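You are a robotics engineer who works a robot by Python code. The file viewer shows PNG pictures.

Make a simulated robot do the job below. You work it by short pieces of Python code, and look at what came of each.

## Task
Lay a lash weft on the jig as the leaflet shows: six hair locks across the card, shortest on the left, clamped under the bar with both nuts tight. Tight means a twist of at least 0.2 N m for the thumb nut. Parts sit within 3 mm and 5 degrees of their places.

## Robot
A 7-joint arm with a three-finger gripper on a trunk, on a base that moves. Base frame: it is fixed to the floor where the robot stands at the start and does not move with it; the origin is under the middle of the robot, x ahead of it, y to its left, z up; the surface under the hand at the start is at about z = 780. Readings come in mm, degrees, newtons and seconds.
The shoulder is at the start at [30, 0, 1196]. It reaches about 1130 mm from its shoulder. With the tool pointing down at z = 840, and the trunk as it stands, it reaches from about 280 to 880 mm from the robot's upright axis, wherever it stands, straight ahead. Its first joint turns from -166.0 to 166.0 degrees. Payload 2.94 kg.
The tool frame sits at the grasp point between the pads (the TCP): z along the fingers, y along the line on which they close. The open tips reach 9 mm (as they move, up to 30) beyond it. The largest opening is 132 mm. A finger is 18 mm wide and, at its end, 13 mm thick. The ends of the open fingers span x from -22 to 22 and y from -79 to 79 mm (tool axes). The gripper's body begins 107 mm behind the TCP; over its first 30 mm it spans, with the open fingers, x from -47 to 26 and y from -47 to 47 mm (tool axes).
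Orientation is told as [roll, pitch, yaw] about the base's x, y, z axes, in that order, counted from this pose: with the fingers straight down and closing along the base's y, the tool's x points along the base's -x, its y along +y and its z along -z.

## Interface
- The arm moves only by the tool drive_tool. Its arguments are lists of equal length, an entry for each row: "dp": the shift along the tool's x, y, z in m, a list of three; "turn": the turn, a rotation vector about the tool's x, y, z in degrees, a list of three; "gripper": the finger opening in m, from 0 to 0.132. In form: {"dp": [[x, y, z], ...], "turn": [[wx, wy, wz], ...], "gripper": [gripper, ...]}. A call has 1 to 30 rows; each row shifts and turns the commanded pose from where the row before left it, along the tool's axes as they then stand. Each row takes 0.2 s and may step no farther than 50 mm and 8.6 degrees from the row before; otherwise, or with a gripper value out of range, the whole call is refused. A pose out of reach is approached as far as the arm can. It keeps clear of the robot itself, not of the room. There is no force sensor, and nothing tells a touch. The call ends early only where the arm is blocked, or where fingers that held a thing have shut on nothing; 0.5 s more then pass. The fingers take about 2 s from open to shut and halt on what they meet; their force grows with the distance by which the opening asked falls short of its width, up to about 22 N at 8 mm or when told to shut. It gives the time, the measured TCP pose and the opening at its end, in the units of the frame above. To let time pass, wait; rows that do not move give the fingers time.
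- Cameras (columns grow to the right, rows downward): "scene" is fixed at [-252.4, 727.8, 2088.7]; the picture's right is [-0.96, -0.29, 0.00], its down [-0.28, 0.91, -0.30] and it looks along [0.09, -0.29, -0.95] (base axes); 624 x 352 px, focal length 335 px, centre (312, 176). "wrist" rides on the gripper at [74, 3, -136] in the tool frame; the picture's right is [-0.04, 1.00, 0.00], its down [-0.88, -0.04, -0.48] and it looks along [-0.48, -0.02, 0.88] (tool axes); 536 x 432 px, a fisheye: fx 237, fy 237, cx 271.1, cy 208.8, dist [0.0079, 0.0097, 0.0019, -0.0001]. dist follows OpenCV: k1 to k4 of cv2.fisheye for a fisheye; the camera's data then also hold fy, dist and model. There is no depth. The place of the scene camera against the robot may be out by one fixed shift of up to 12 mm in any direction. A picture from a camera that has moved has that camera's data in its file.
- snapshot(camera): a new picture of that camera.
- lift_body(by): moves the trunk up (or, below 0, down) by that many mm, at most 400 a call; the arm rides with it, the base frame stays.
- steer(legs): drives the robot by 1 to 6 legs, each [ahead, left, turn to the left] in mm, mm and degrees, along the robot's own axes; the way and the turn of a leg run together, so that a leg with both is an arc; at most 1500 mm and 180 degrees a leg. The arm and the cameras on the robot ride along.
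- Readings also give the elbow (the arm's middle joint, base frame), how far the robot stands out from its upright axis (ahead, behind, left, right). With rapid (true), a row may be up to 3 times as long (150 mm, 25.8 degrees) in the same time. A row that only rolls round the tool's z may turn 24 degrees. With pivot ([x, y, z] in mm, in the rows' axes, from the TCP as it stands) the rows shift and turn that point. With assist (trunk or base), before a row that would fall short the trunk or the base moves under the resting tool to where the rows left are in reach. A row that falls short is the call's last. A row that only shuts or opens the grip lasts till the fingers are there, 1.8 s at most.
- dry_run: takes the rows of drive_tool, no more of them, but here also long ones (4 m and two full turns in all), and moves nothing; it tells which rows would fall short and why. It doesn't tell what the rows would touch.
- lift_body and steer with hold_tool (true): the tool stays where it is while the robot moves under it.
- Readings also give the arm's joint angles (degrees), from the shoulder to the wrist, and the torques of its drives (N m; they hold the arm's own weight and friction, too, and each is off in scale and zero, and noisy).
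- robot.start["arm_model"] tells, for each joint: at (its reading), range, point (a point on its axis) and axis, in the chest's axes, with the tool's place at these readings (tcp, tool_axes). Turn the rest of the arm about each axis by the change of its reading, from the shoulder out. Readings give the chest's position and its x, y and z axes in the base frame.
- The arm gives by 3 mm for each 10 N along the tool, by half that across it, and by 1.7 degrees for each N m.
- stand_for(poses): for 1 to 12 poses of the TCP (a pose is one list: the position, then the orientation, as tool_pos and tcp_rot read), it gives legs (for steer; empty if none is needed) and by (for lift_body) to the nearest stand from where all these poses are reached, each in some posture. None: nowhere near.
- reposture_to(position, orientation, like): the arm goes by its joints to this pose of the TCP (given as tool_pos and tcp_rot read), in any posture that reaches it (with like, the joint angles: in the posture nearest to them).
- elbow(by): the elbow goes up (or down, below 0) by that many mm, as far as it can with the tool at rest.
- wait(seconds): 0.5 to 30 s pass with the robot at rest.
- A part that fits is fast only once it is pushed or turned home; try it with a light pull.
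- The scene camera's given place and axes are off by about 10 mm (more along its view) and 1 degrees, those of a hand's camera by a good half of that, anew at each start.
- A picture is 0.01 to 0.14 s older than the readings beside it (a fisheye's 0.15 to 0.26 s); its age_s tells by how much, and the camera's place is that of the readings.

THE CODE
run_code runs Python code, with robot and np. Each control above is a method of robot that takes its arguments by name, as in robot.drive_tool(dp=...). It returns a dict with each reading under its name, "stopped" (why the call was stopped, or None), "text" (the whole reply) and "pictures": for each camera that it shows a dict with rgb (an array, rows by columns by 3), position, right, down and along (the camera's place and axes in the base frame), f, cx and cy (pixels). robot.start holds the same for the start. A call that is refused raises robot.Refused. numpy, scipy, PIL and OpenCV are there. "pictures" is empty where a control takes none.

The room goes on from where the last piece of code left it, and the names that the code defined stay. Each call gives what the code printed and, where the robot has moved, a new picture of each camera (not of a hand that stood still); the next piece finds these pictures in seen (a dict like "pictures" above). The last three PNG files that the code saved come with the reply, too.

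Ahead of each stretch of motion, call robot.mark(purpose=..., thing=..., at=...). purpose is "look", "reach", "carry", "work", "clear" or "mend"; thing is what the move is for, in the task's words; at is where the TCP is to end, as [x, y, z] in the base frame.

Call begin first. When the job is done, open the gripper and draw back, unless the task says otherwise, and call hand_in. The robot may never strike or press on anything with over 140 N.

Request:
begin()

```text
The code runs in /workdir/runs/start0.
time: 0.0
tool_pos: [480.5, 134.9, 1122.4]
tcp_rot: [-0.1, 0.2, 0.0]
opening: 132.1
joint angles: [-16.7, -3.9, 26.9, 104.1, 0.0, 52.8, 16.7]
joint torques: [0.19, -15.43, -18.72, -10.96, -0.1, 0.03, 0.1]
elbow: [135.1, 31.6, 1609.2]
trunk travel left (down, up): [-260.0, 280.0]
robot x, y, heading: [-0.8, -3.2, 0.1]
stands out: [540.0, 270.0, 299.0, 270.0]
chest position: [4.8, 1.5, 1194.6]
chest axes: [[1.0, 0.0, -0.0033], [0.0, 1.0, -0.0018], [0.0033, 0.0018, 1.0]]
at 0 s; pictures: scene, wrist
```

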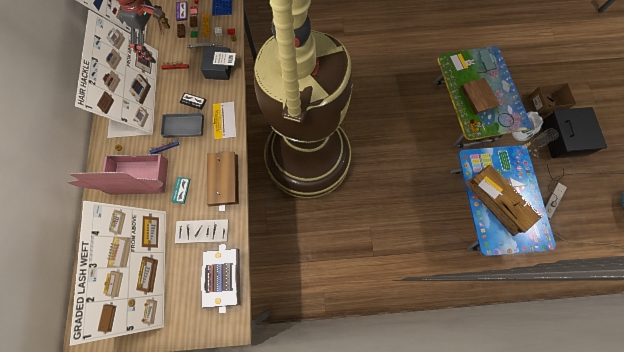

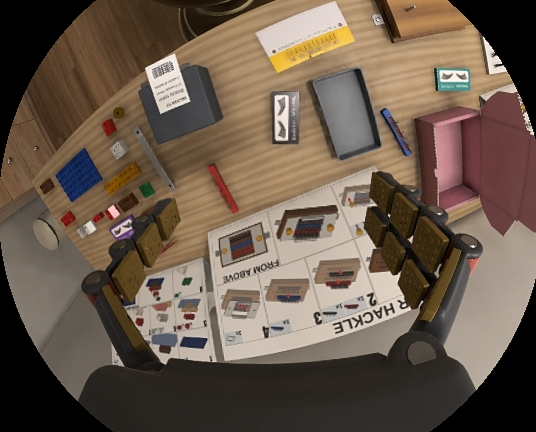

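```python
from PIL import Image
import cv2
s=robot.start
for k,v in s.items():
    if k not in('pictures','text'): print(k,v)
for c,p in s['pictures'].items():
    print(c,{k:(v if k!='rgb' else v.shape) for k,v in p.items()})
def crop(p,box,sc,name,rot=0):
    im=Image.fromarray(p['rgb'] if isinstance(p,dict) else p).crop(box)
    im=im.resize((int(im.width*sc),int(im.height*sc)),Image.LANCZOS)
    if rot: im=im.rotate(rot,expand=True)
    im.save(name)
crop(s['pictures']['scene'],(60,130,270,352),5,'a.png',-90)
crop(s['pictures']['scene'],(60,0,270,200),5,'b.png',-90)
crop(s['pictures']['wrist'],(0,0,536,432),2,'c.png',180)
```

```text
stopped None
time 0.0
tool_pos [480.5, 134.9, 1122.4]
tcp_rot [-0.1, 0.2, 0.0]
opening 132.1
joint angles [-16.7, -3.9, 26.9, 104.1, 0.0, 52.8, 16.7]
joint torques [0.19, -15.43, -18.72, -10.96, -0.1, 0.03, 0.1]
elbow [135.1, 31.6, 1609.2]
trunk travel left (down, up) [-260.0, 280.0]
robot x, y, heading [-0.8, -3.2, 0.1]
stands out [540.0, 270.0, 299.0, 270.0]
chest position [4.8, 1.5, 1194.6]
chest axes [[1.0, 0.0, -0.0033], [0.0, 1.0, -0.0018], [0.0033, 0.0018, 1.0]]
arm_model {'at': [-16.66, -3.86, 26.85, 104.07, 0.01, 52.8, 16.65], 'range': [[-164.0, 164.0], [-84.0, 118.0], [-26.0, 95.0], [2.0, 147.0], [-164.0, 164.0], [-115.0, 115.0], [-172.0, 172.0]], 'point': [[26.6, -1.8, -176.8], [26.0, -2.2, 1.2], [10.9, -6.9, 224.2], [130.6, 28.8, 414.3], [255.7, 66.3, 368.3], [470.9, 130.8, 199.9], [471.2, 131.0, 129.9]], 'axis': [[0.0033, 0.0018, -1.0], [-0.2867, 0.958, 0.0008], [-0.2867, 0.958, 0.0008], [-0.2867, 0.958, 0.0008], [0.7664, 0.2298, -0.5998], [-0.2866, 0.958, 0.0009], [0.0055, 0.0026, -1.0]], 'slides': [False, False, False, False, False, False, False], 'tcp': [472.3, 131.5, -68.1], 'tool_axes': [[-1.0, 0.0, -0.0055], [0.0, 1.0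, 0.0026], [0.0055, 0.0026, -1.0]]}
scene {'position': array([-252.4,  727.8, 2088.7]), 'right': array([-0.9571, -0.2898,  0.    ]), 'down': array([-0.2762,  0.9121, -0.3028]), 'along': array([ 0.0878, -0.2898, -0.953 ]), 'f': 334.6, 'cx': 312.0, 'cy': 176.0, 'age_s': 0.044, 'rgb': (352, 624, 3)}
wrist {'position': array([ 405.7,  138.4, 1260. ]), 'right': array([ 4.430e-02,  9.991e-01, -4.000e-04]), 'down': array([ 0.8793, -0.0388,  0.4747]), 'along': array([ 0.4742, -0.0214, -0.8802]), 'f': 237.0, 'cx': 271.1, 'cy': 208.8, 'fy': 237.0, 'dist': array([ 0.0079,  0.0097,  0.0019, -0.0001]), 'model': 'fisheye', 'age_s': 0.228, 'rgb': (432, 536, 3)}
at 0 s; pictures: a.png, b.png, c.png
```

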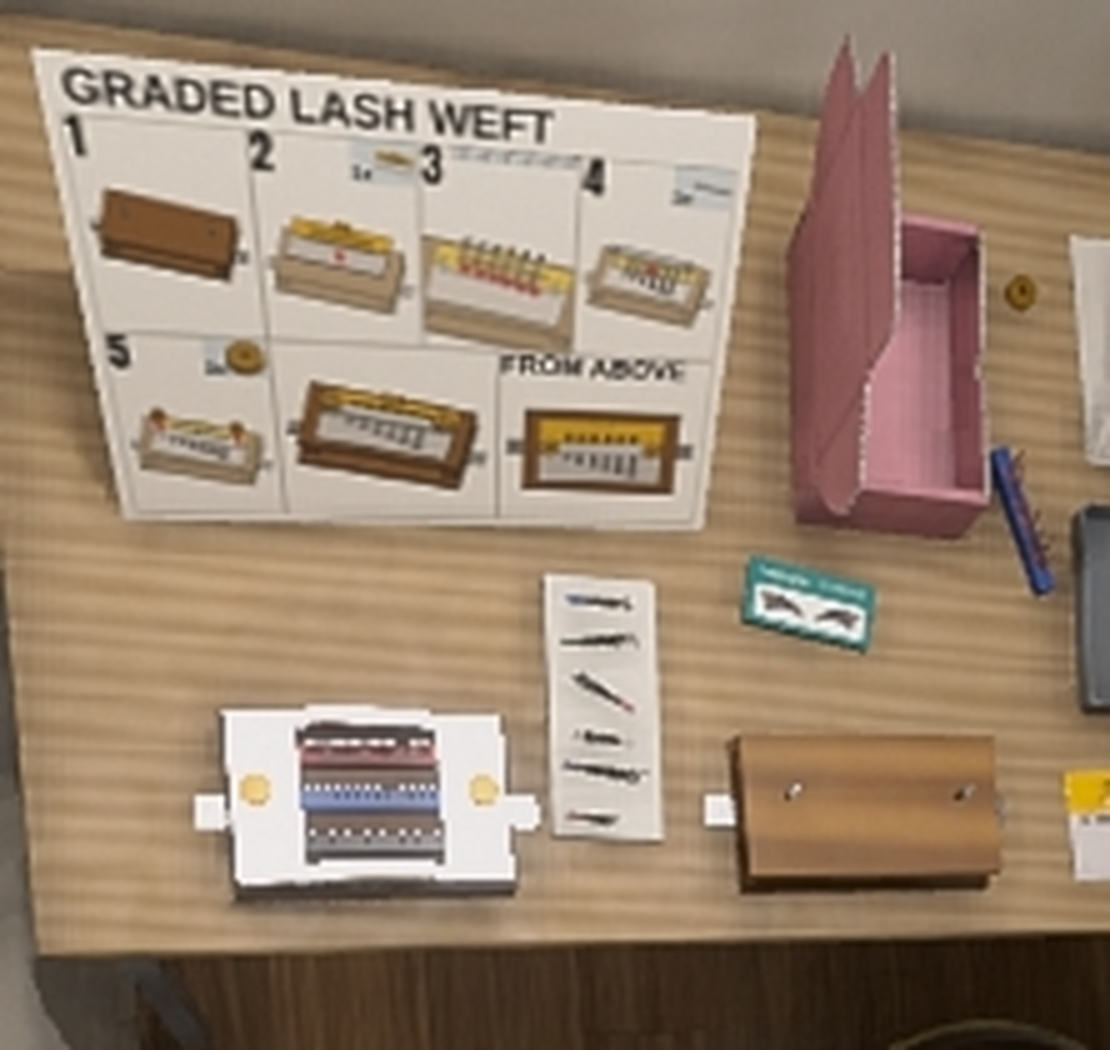

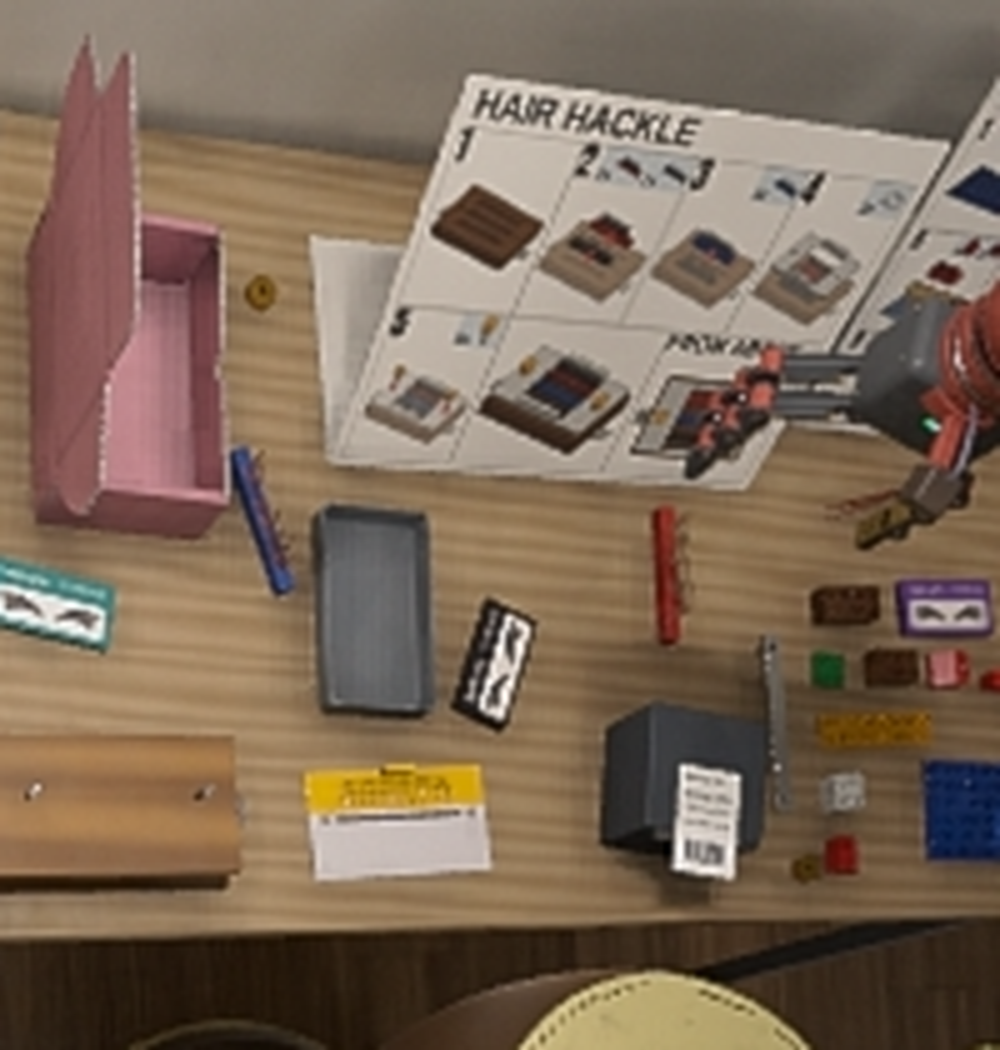

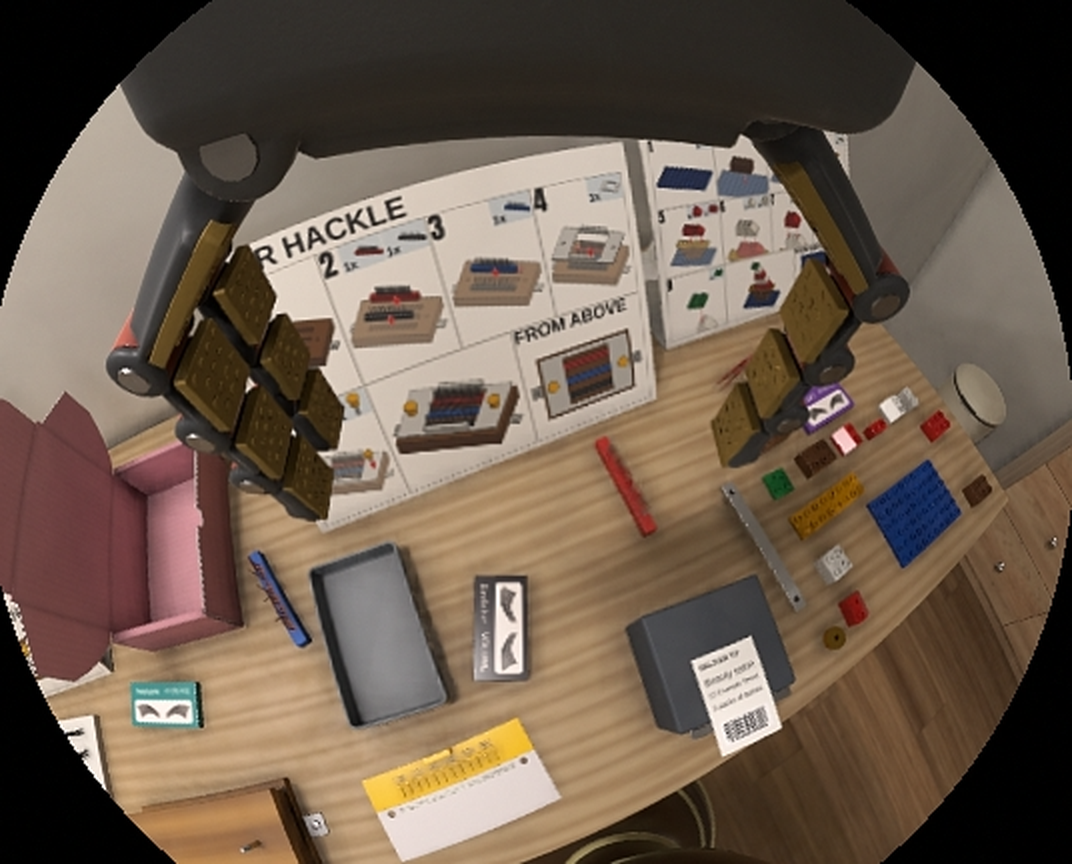

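```python
from scipy.spatial.transform import Rotation as Rot
from PIL import ImageDraw
def Rcam(p):
    M=np.array([p['right'],p['down'],p['along']]).T
    u,_,vt=np.linalg.svd(M); return u@vt
def proj(p,P):
    P=np.asarray(P,float); c=(P-p['position'])@Rcam(p)
    if p.get('model')=='fisheye':
        r=np.hypot(c[...,0],c[...,1])+1e-12; th=np.arctan2(r,c[...,2]); k=p['dist']
        td=th*(1+k[0]*th**2+k[1]*th**4+k[2]*th**6+k[3]*th**8)
        return np.stack([p['cx']+p['f']*td*c[...,0]/r,p['cy']+p['fy']*td*c[...,1]/r],-1)
    return np.stack([p['cx']+p['f']*c[...,0]/c[...,2],p['cy']+p['f']*c[...,1]/c[...,2]],-1)
def ray(p,uv):
    uv=np.asarray(uv,float); x=(uv[...,0]-p['cx'])/p['f']; y=(uv[...,1]-p['cy'])/p.get('fy',p['f'])
    if p.get('model')=='fisheye':
        td=np.hypot(x,y)+1e-12; th=td.copy(); k=p['dist']
        for i in range(30): th=td/(1+k[0]*th**2+k[1]*th**4+k[2]*th**6+k[3]*th**8)
        d=np.stack([np.sin(th)*x/td,np.sin(th)*y/td,np.cos(th)],-1)
    else:
        d=np.stack([x,y,np.ones_like(x)],-1); d=d/np.linalg.norm(d,axis=-1,keepdims=True)
    return d@Rcam(p).T
def hit(p,uv,z):
    d=ray(p,uv); t=(z-p['position'][2])/d[...,2]
    return p['position']+d*np.asarray(t)[...,None]
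def tri(obs):
    A=np.zeros((3,3));b=np.zeros(3)
    for p,uv in obs:
        d=ray(p,uv);M=np.eye(3)-np.outer(d,d);A+=M;b+=M@p['position']
    X=np.linalg.solve(A,b)
    return X,[np.round(proj(p,X)-uv,1) for p,uv in obs]
def top(p,xr,yr,z,sc,name,grid=50):
    # up = +x, left = +y
    xs=np.arange(xr[1],xr[0],-1/sc); ys=np.arange(yr[1],yr[0],-1/sc)
    Y,X=np.meshgrid(ys,xs); P=np.stack([X,Y,np.full_like(X,z)],-1)
    uv=proj(p,P).astype(np.float32)
    im=Image.fromarray(cv2.remap(p['rgb'],uv[...,0],uv[...,1],cv2.INTER_CUBIC))
    d=ImageDraw.Draw(im,'RGBA')
    if grid:
        for x in np.arange(np.ceil(xr[0]/grid)*grid,xr[1],grid):
            r=(xr[1]-x)*sc; d.line([(0,r),(im.width,r)],fill=(0,255,255,70)); d.text((2,r),str(int(x)),fill=(255,0,0,255))
        for y in np.arange(np.ceil(yr[0]/grid)*grid,yr[1],grid):
            c=(yr[1]-y)*sc; d.line([(c,0),(c,im.height)],fill=(0,255,255,70)); d.text((c+2,2),str(int(y)),fill=(255,0,0,255))
    if name: im.save(name)
    return im
S0=s['pictures']['scene'];W0=s['pictures']['wrist']
top(S0,(-200,900),(-300,1300),780,0.9,'a.png',100)
top(W0,(0,800),(-400,800),780,1.2,'b.png',100)
print(s['text'])
```

```text
time: 0.0
tool_pos: [480.5, 134.9, 1122.4]
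tcp_rot: [-0.1, 0.2, 0.0]
opening: 132.1
joint angles: [-16.7, -3.9, 26.9, 104.1, 0.0, 52.8, 16.7]
joint torques: [0.19, -15.43, -18.72, -10.96, -0.1, 0.03, 0.1]
elbow: [135.1, 31.6, 1609.2]
trunk travel left (down, up): [-260.0, 280.0]
robot x, y, heading: [-0.8, -3.2, 0.1]
stands out: [540.0, 270.0, 299.0, 270.0]
chest position: [4.8, 1.5, 1194.6]
chest axes: [[1.0, 0.0, -0.0033], [0.0, 1.0, -0.0018], [0.0033, 0.0018, 1.0]]
at 0 s; pictures: a.png, b.png
```

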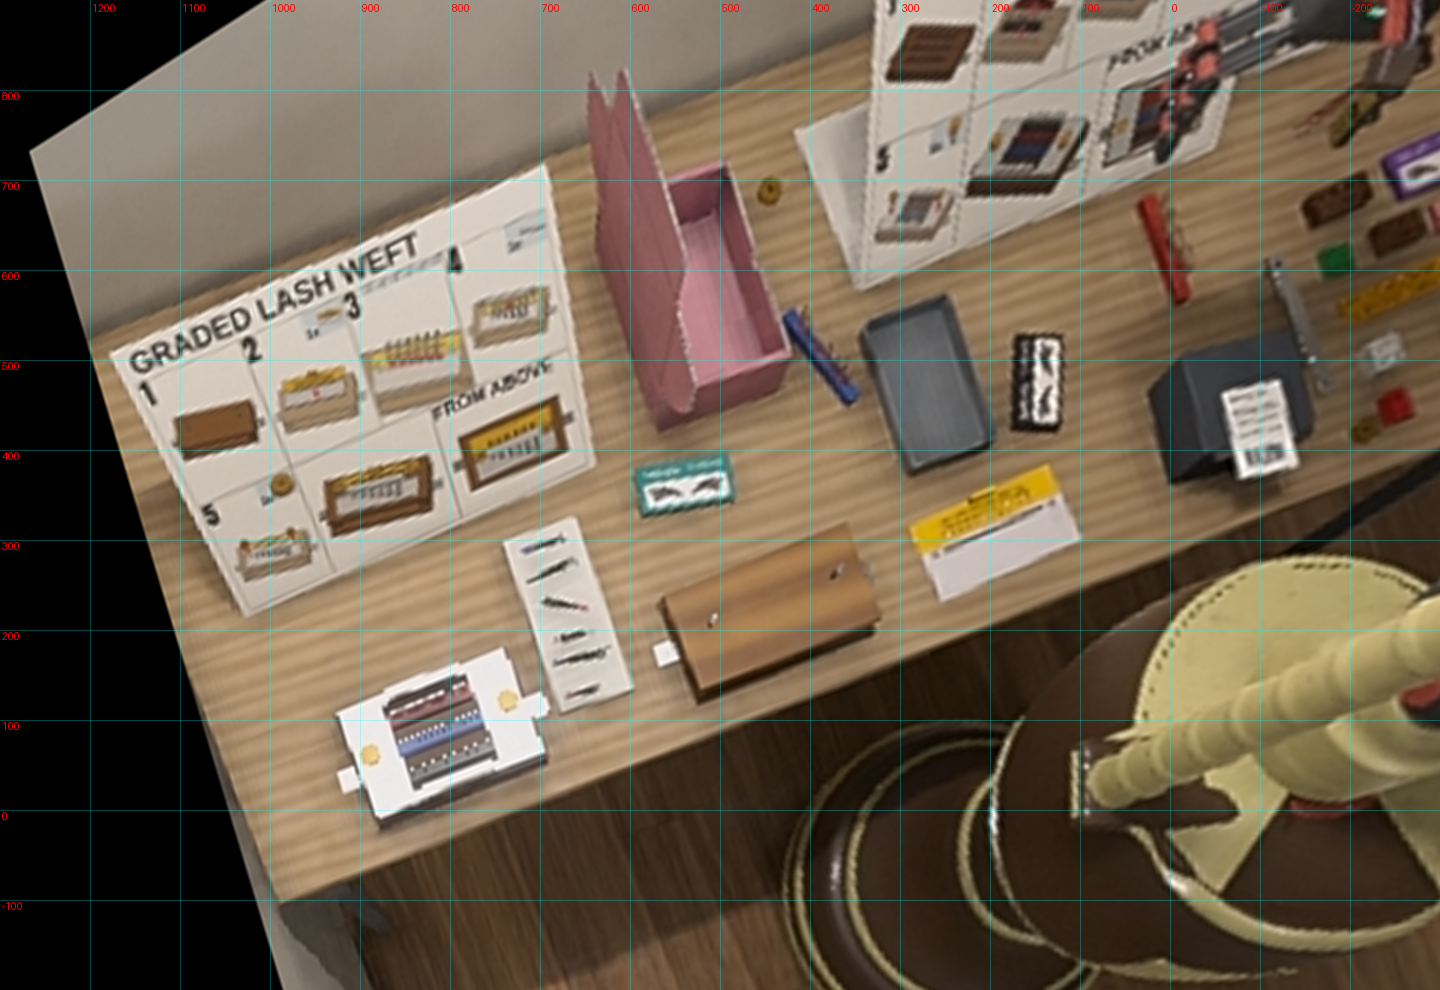

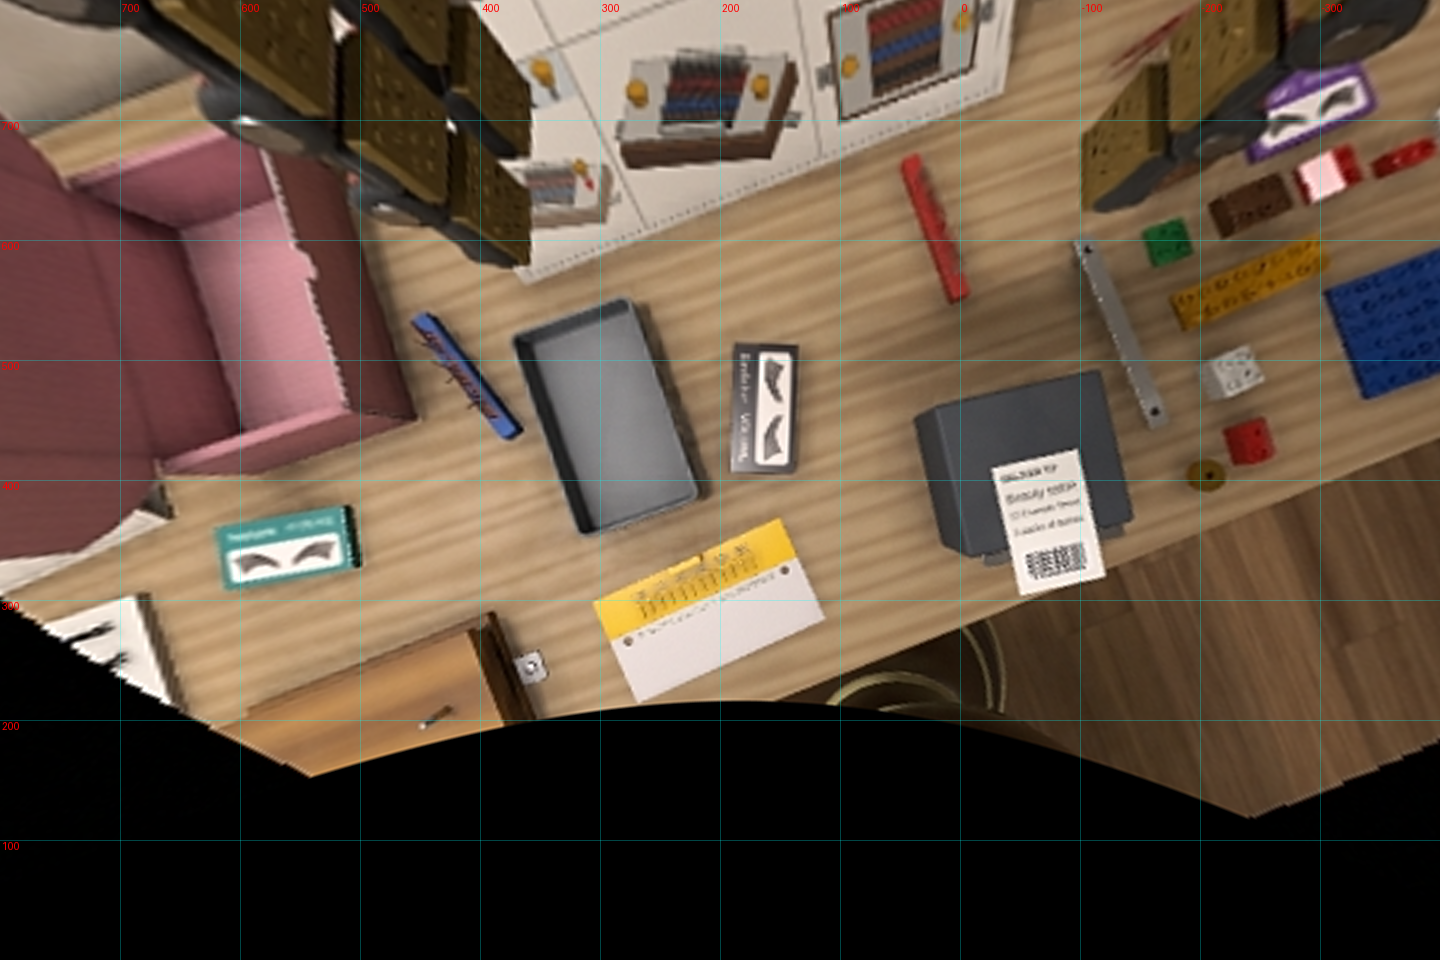

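```python
from scipy.spatial.transform import Slerp
R0=np.diag([-1.,1,-1])
def RR(rpy): return Rot.from_euler('xyz',rpy,degrees=True).as_matrix()@R0
def rpy(R): return Rot.from_matrix(R@R0).as_euler('xyz',degrees=True)
st={'r':s,'g':0.132}
LOG=[]
def cur():
    r=st['r']; return np.array(r['tool_pos'],float),RR(r['tcp_rot'])
def rows_from(poses,p,R):
    dp=[];tn=[]
    for q,Q in poses:
        dp.append((R.T@(q-p)/1000).tolist()); tn.append(Rot.from_matrix(R.T@Q).as_rotvec(degrees=True).tolist()); p,R=q,Q
    return dp,tn
def plan(wps,v=40,w=7.5,start=None,blend=1):
    # wps: list of (pos, R or rpy[, v]); returns smooth list of poses, one per row
    p,R=start if start is not None else cur()
    P=[p];Rs=[R];T=[0]
    for wp in wps:
        q=np.array(wp[0],float);Q=np.array(wp[1],float); Q=RR(Q) if Q.shape==(3,) else Q
        vv=wp[2] if len(wp)>2 else v
        a=np.degrees(Rot.from_matrix(Rs[-1].T@Q).magnitude())
        T.append(T[-1]+max(np.linalg.norm(q-P[-1])/vv,a/w,1e-3));P.append(q);Rs.append(Q)
    T=np.array(T);P=np.array(P);sl=Slerp(T,Rot.from_matrix(np.array(Rs)))
    b=blend*1.0
    n=max(1,int(np.ceil(T[-1]+b))); out=[]
    for t in np.linspace(-b/2,T[-1]+b/2,n+1)[1:]:
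        ts=np.clip(t+np.linspace(-b/2,b/2,15),0,T[-1])
        q=np.array([np.interp(ts,T,P[:,i]).mean() for i in range(3)])
        out.append((q,sl(ts).mean().as_matrix()))
    return out
def show(r):
    print('t',r['time'],'pos',r['tool_pos'],'rot',r['tcp_rot'],'open',r['opening'],'stopped',r['stopped'])
    print('   q',r['joint angles'],'tau',r['joint torques'])
def send(dp,tn,gs,dry=False,quiet=False,**kw):
    if dry:
        r=robot.dry_run(dp=dp,turn=tn,gripper=gs,**kw); print(r['text']); return r
    for i in range(0,len(dp),30):
        r=robot.drive_tool(dp=dp[i:i+30],turn=tn[i:i+30],gripper=gs[i:i+30],**kw)
        st['r']=r; st['g']=gs[min(i+29,len(gs)-1)]; LOG.append(r)
        if r['stopped']: print(r['text']); break
    if not quiet: show(r)
    return r
def go(wps,g=None,dry=False,start=None,quiet=False,**kw):
    p,R=start if start is not None else cur()
    poses=plan(wps,start=(p,R),**kw); dp,tn=rows_from(poses,p,R)
    gs=[st['g'] if g is None else g/1000]*len(dp)
    if not dry: st['cmd']=poses[-1]
    return send(dp,tn,gs,dry,quiet)
A=([345,330,1010],[0,0,22]);B=([265,600,975],[0,-5,22]);C=([318,805,915],[0,-26,22])
r=go([A,B,C],dry=True)
print(tri([(S0,(69,182)),(W0,(535,235))]))
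crop(W0,(240,0,380,90),8,'a.png',180)
crop(W0,(90,90,200,200),8,'b.png',180)
```

```text
every row is in reach
(array([ 603.86024605,  658.5675269 , 1039.02222336]), [array([-1.1, -0.4]), array([-0.2, -1.7])])
at 0 s; pictures: scene, wrist, a.png, b.png
```

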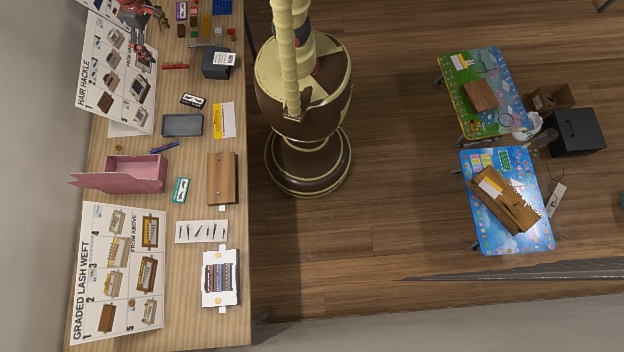

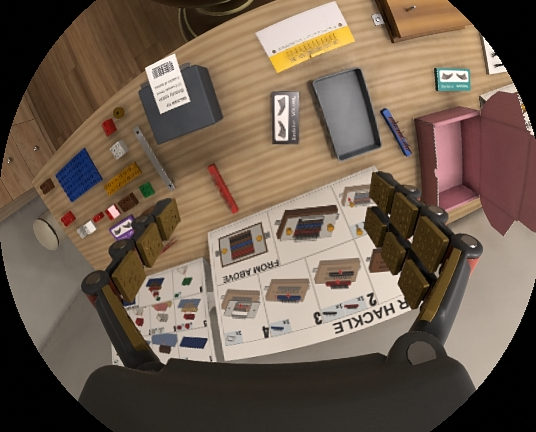

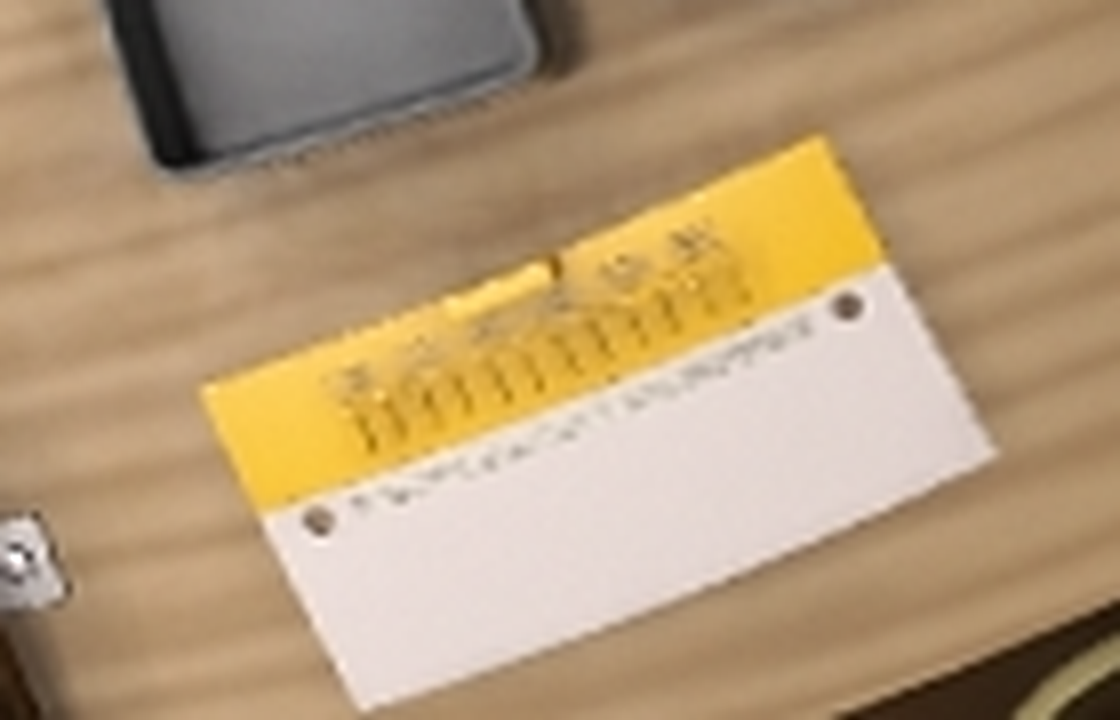

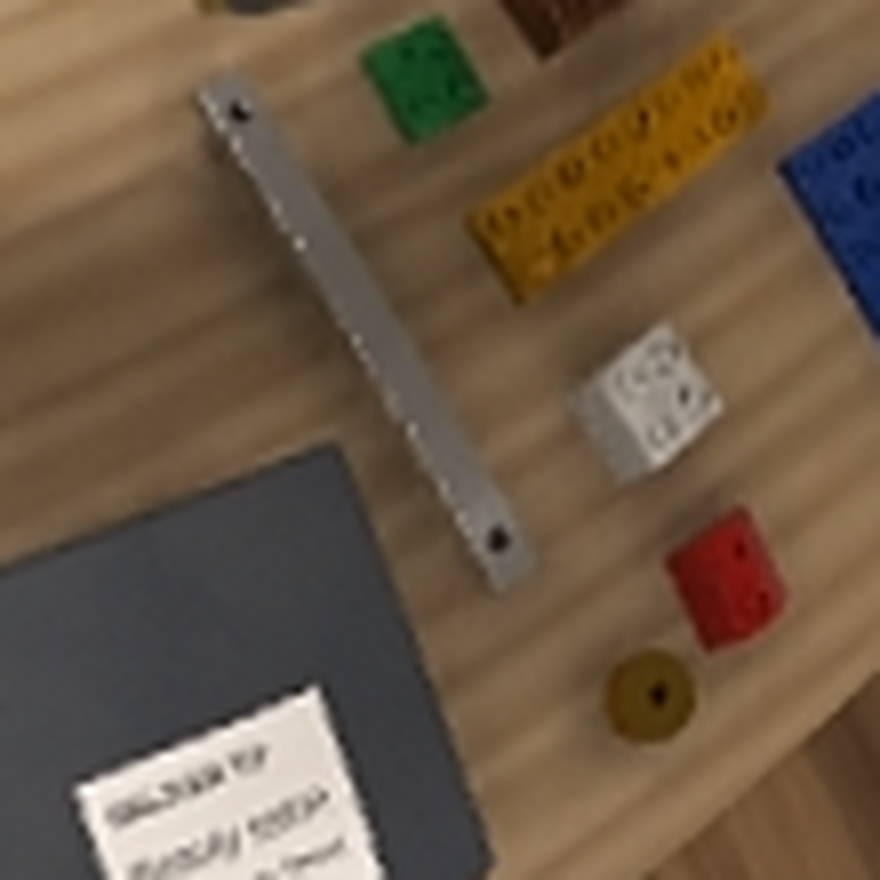

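```python
PICS={}
def snap(name=None,cam='wrist',n=4):
    ps=[robot.snapshot(camera=cam) for i in range(n)]
    p=dict(ps[-1]['pictures'][cam]); p['rgb']=np.mean([q['pictures'][cam]['rgb'] for q in ps],0).round().astype(np.uint8)
    p['tcp']=cur(); p['opening']=st['r']['opening']; p['read']={k:v for k,v in ps[-1].items() if k!='pictures'}
    if name: PICS[name]=p
    return p
W0=snap('W0'); S0=snap('S0','scene',8); print(W0['read'])
robot.mark(purpose='look',thing='leaflet',at=[318,805,915])
r=go([([265,470,985],[0,0,22])])
print(r['text']); print(r['pictures'].keys())
```

```text
{'stopped': None, 'text': 'taken', 'taken': ''}
t 3.5 pos [263.8, 470.3, 987.2] rot [0.0, -0.1, 22.0] open 132.1 stopped None
   q [-63.6, 10.3, 33.2, 96.9, -0.2, 39.2, 41.9] tau [0.05, -21.3, -20.2, -9.12, -0.12, -0.02, 0.11]
time: 3.5
tool_pos: [263.8, 470.3, 987.2]
tcp_rot: [0.0, -0.1, 22.0]
opening: 132.1
joint angles: [-63.6, 10.3, 33.2, 96.9, -0.2, 39.2, 41.9]
joint torques: [0.05, -21.3, -20.2, -9.12, -0.12, -0.02, 0.11]
elbow: [128.2, 202.9, 1547.7]
joints allow a turn about the tool's z of: [130.0, -210.0]
trunk travel left (down, up): [-260.0, 280.0]
robot x, y, heading: [-0.8, -3.2, 0.1]
stands out: [324.0, 270.0, 560.0, 270.0]
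chest position: [3.0, 4.9, 1194.9]
chest axes: [[1.0, 0.0, -0.0022], [-0.0001, 1.0, -0.0044], [0.0022, 0.0044, 1.0]]
dict_keys([])
at 4 s; pictures: scene, wrist
```

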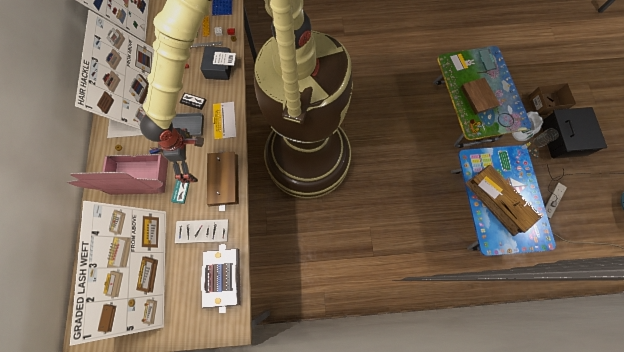

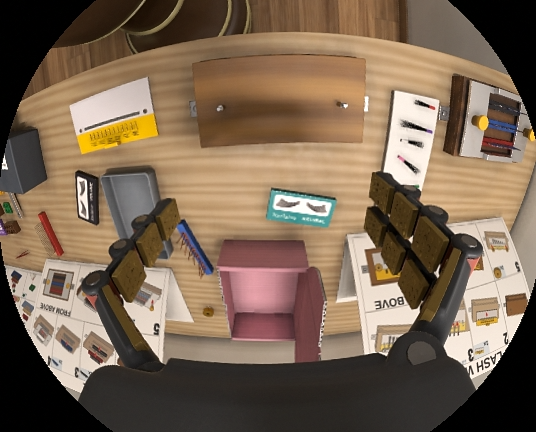

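```python
W1=snap('W1');S1=snap('S1','scene')
crop(W1,(0,0,536,432),3,'a.png')
top(W1,(0,800),(0,1100),780,1.3,'b.png',100)
crop(S1,(60,140,250,352),6,'c.png')
print({k:v for k,v in W1.items() if k!='rgb'})
```

```text
{'position': array([ 194.3,  446. , 1122.9]), 'right': array([-3.342e-01,  9.425e-01, -4.000e-04]), 'down': array([0.8286, 0.2941, 0.4763]), 'along': array([ 0.4489,  0.1588, -0.8793]), 'f': 237.0, 'cx': 271.1, 'cy': 208.8, 'fy': 237.0, 'dist': array([ 0.0079,  0.0097,  0.0019, -0.0001]), 'model': 'fisheye', 'age_s': 0.205, 'tcp': (array([263.8, 470.3, 987.2]), array([[-9.27182442e-01, -3.74606593e-01,  1.61824028e-03],
       [-3.74606023e-01,  9.27183855e-01,  6.53811514e-04],
       [-1.74532837e-03,  0.00000000e+00, -9.99998477e-01]])), 'opening': 132.1, 'read': {'stopped': None, 'text': 'taken', 'taken': ''}}
at 4 s; pictures: a.png, b.png, c.png
```

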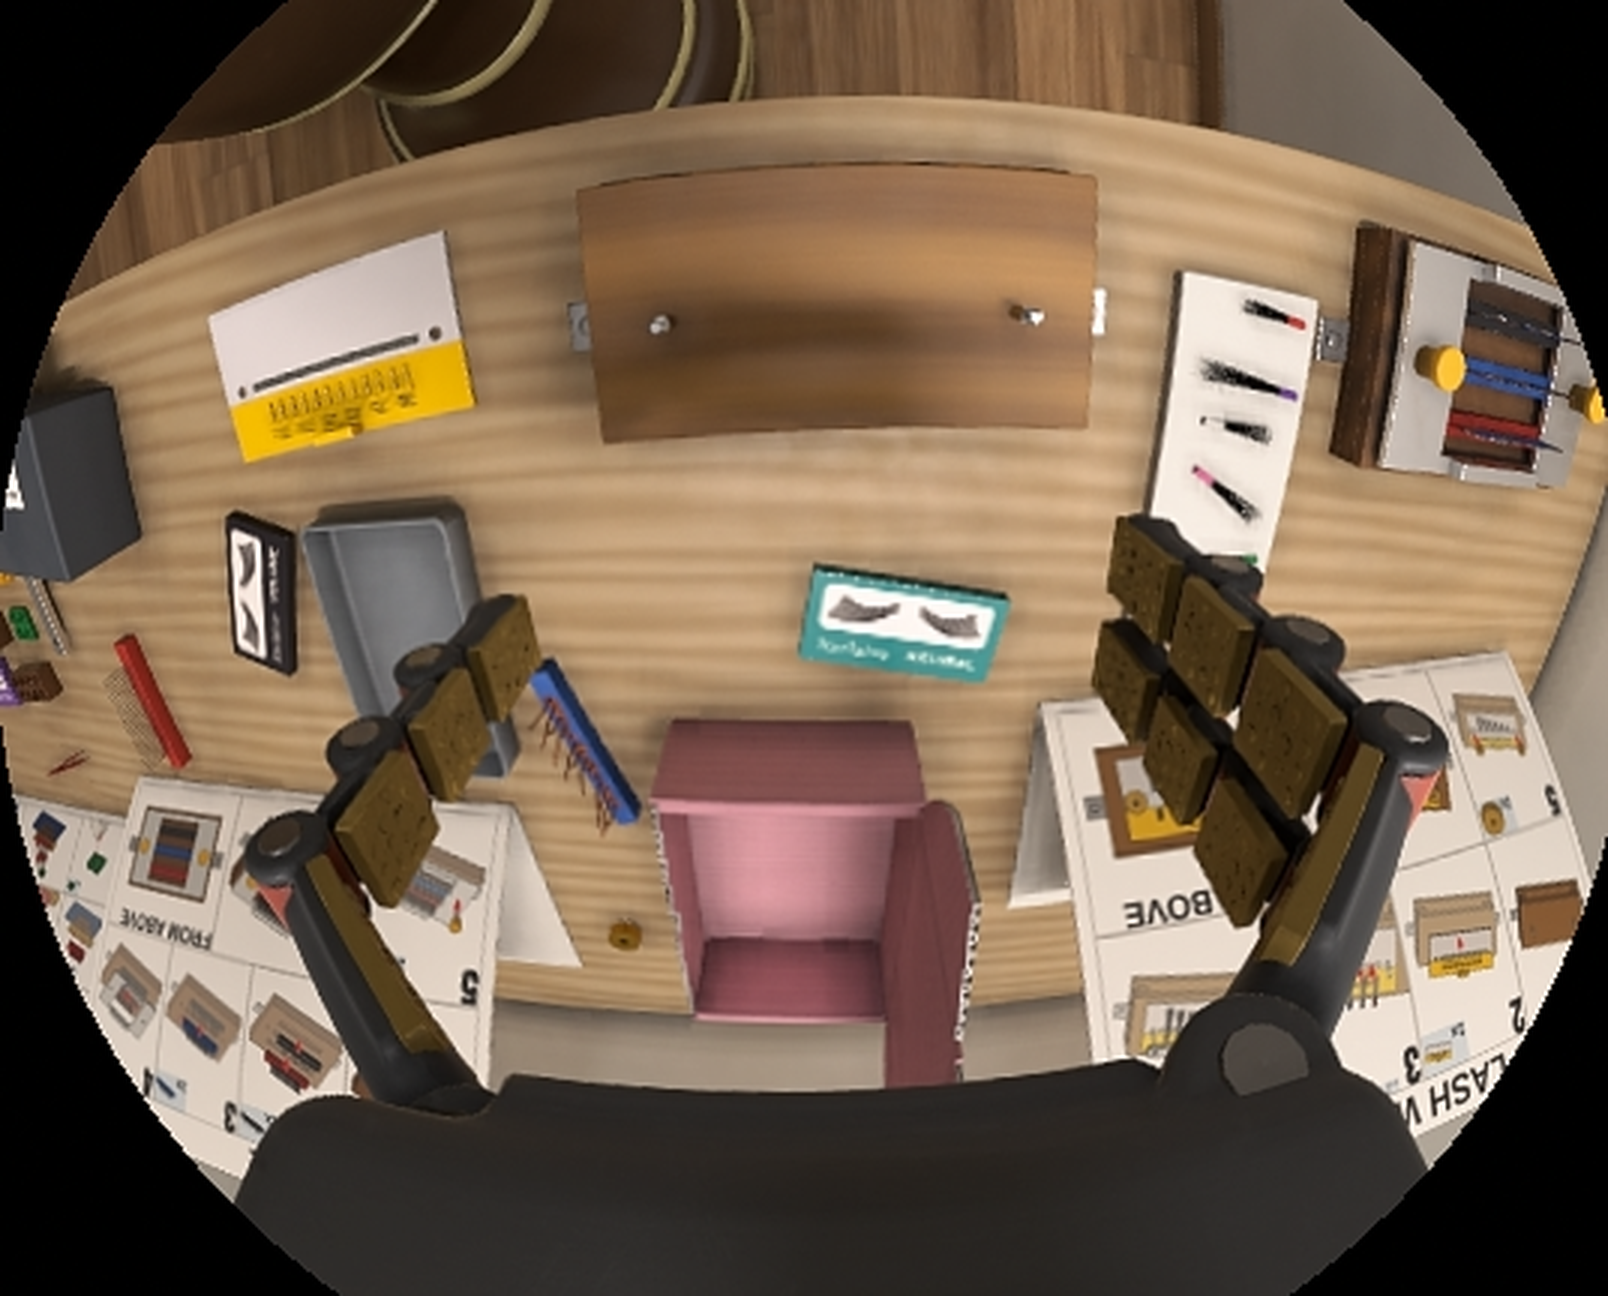

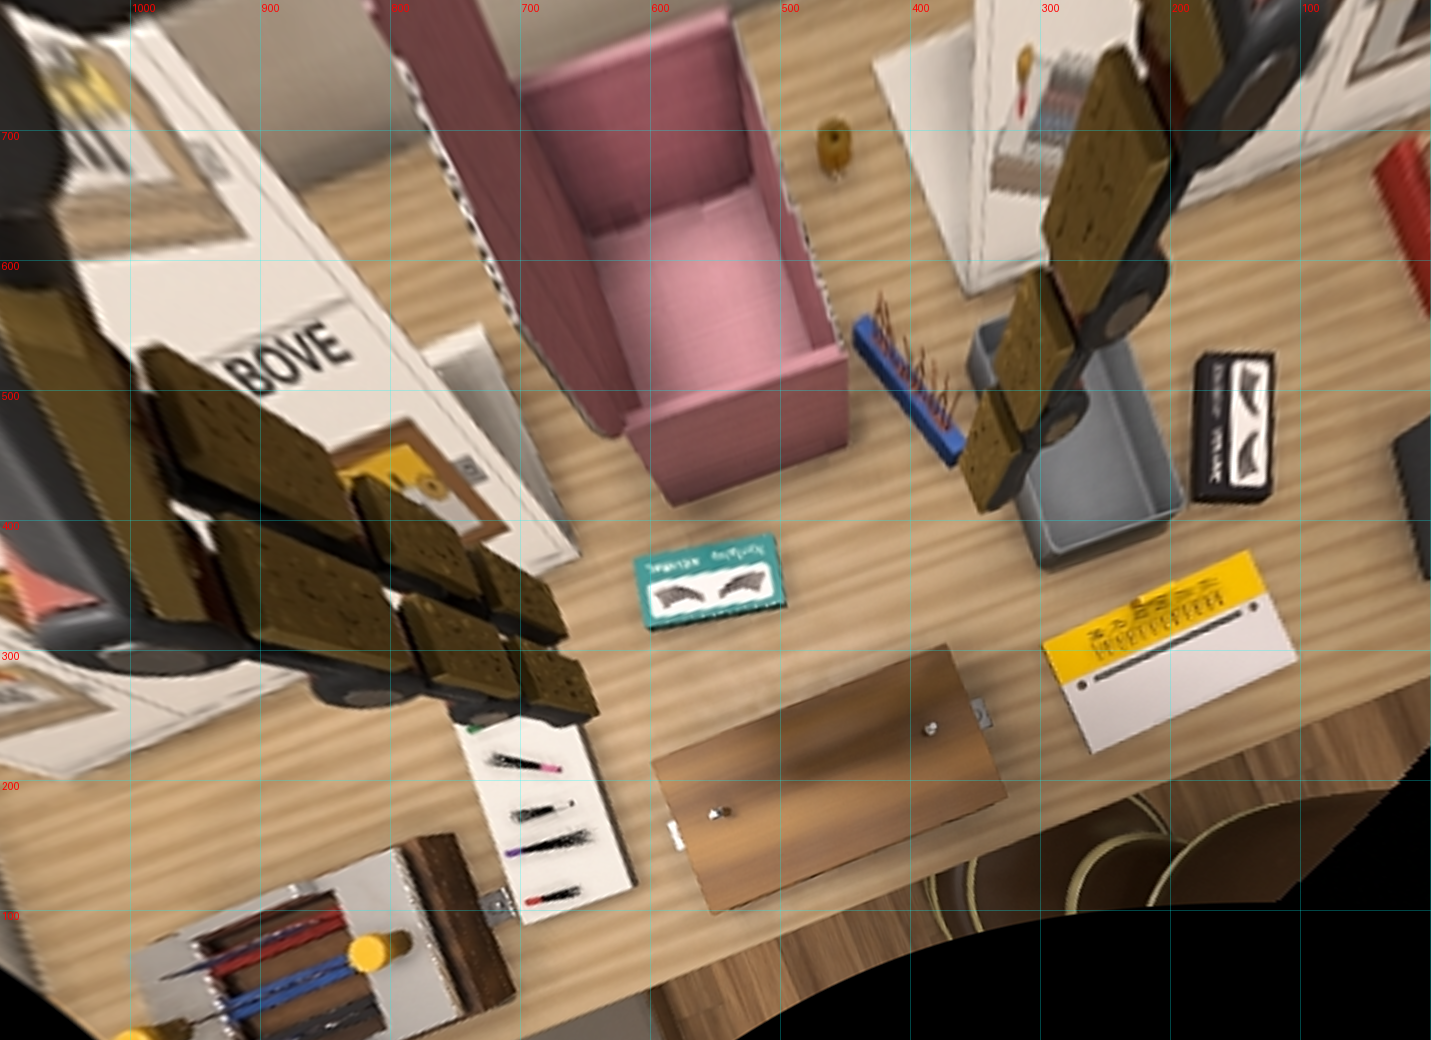

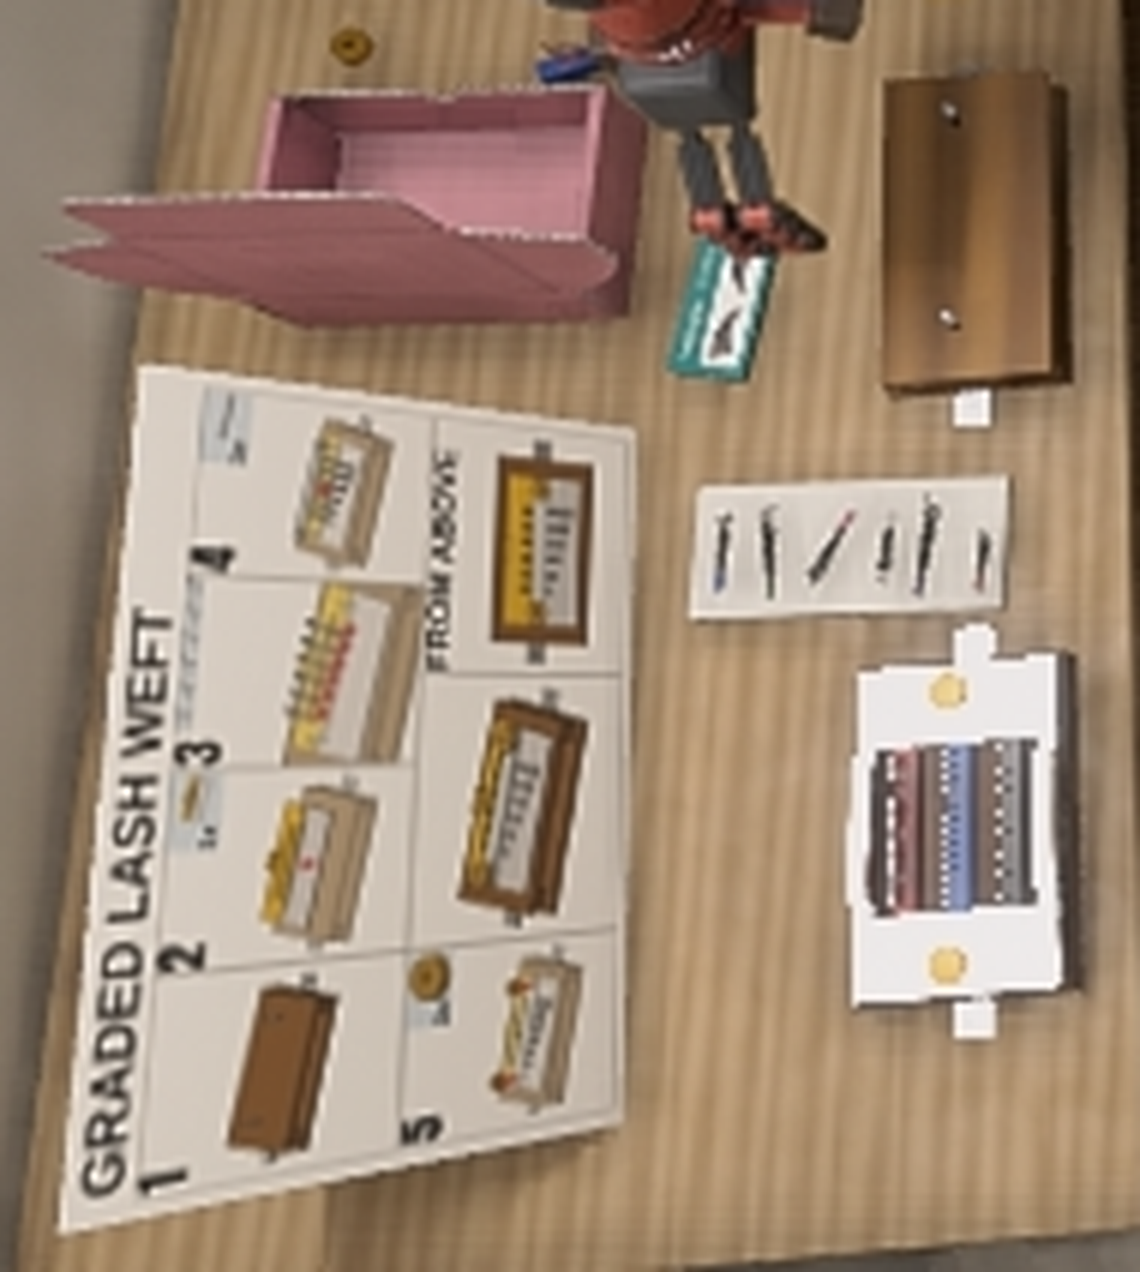

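```python
robot.mark(purpose='look',thing='leaflet',at=[308,785,905])
r=go([([245,690,950],[0,-16,22]),([308,785,905],[0,-26,22])],blend=2)
```

```text
t 6.2 pos [306.6, 785.6, 904.6] rot [-0.2, -25.8, 22.1] open 132.1 stopped None
   q [-77.2, 49.3, 24.3, 53.1, -32.3, 42.3, 77.2] tau [-0.2, -36.45, -25.51, -11.85, -0.9, -0.36, 0.23]
at 6 s; pictures: scene, wrist
```

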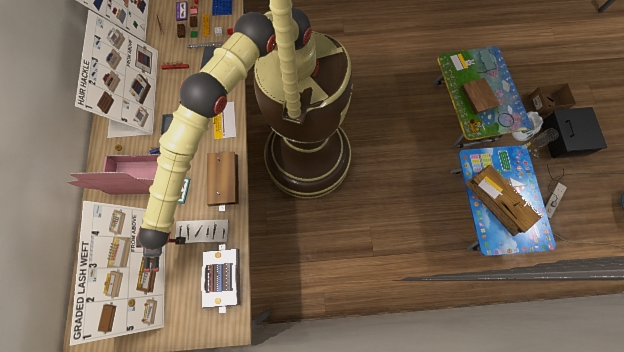

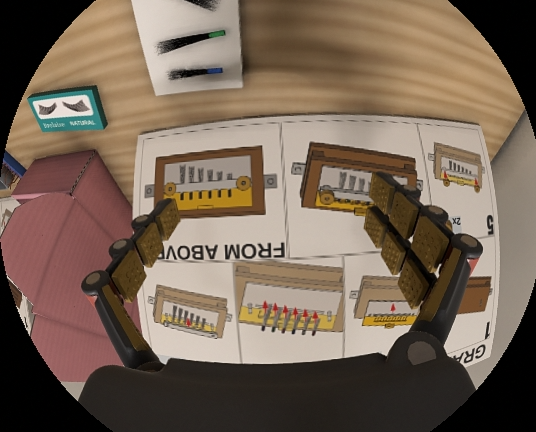

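```python
W2=snap('W2',n=10)
def view(p,uv,fov,size,name=None,up=None,asp=0.75):
    # pinhole view centred on pixel uv
    d=ray(p,uv); up=np.array(up if up is not None else p['down'],float)
    rt=np.cross(d,up);rt/=np.linalg.norm(rt);dn=np.cross(d,rt)
    f=size/2/np.tan(np.radians(fov/2));h=int(size*asp)
    U,V=np.meshgrid(np.arange(size)-size/2,np.arange(h)-h/2)
    P=p['position']+(d*f+U[...,None]*rt+V[...,None]*dn)
    m=proj(p,P).astype(np.float32)
    im=cv2.remap(p['rgb'],m[...,0],m[...,1],cv2.INTER_LANCZOS4)
    if name: Image.fromarray(im).save(name)
    return dict(rgb=im,position=p['position'],right=rt,down=dn,along=d,f=f,cx=size/2,cy=h/2)
def plane(p,o,ex,ey,xr,yr,sc,name=None,grid=0):
    # picture right = ex, down = ey
    X,Y=np.meshgrid(np.arange(xr[0],xr[1],1/sc),np.arange(yr[0],yr[1],1/sc))
    m=proj(p,np.array(o)+X[...,None]*np.array(ex)+Y[...,None]*np.array(ey)).astype(np.float32)
    im=Image.fromarray(cv2.remap(p['rgb'],m[...,0],m[...,1],cv2.INTER_LANCZOS4))
    d=ImageDraw.Draw(im,'RGBA')
    if grid:
        for x in np.arange(np.ceil(xr[0]/grid)*grid,xr[1],grid):
            c=(x-xr[0])*sc; d.line([(c,0),(c,im.height)],fill=(0,200,255,60)); d.text((c+2,2),str(int(x)),fill=(255,0,0,255))
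        for y in np.arange(np.ceil(yr[0]/grid)*grid,yr[1],grid):
            r=(y-yr[0])*sc; d.line([(0,r),(im.width,r)],fill=(0,200,255,60)); d.text((2,r),str(int(y)),fill=(255,0,0,255))
    if name: im.save(name)
    return im
a=hit(W2,(139,130),780);b=hit(W2,(478,122),780);print(a,b,np.linalg.norm(a-b))
ex=(a-b)/np.linalg.norm(a-b); fw=np.cross([0,0,1],ex); t=np.radians(60); ey=-(fw*np.cos(t)+np.array([0,0,1])*np.sin(t))
LF=(a,ex,ey)
plane(W2,a,ex,ey,(-160,0),(-130,0),9,'a.png')
plane(W2,a,ex,ey,(-230,0),(-270,-110),6.5,'b.png')
plane(W2,a,ex,ey,(-430,-130),(-270,0),5,'c.png')
```

```text
[371.65343751 646.27225275 780.        ] [ 200.13742578 1036.16105073  780.        ] 425.9471998638227
at 6 s; pictures: a.png, b.png, c.png
```

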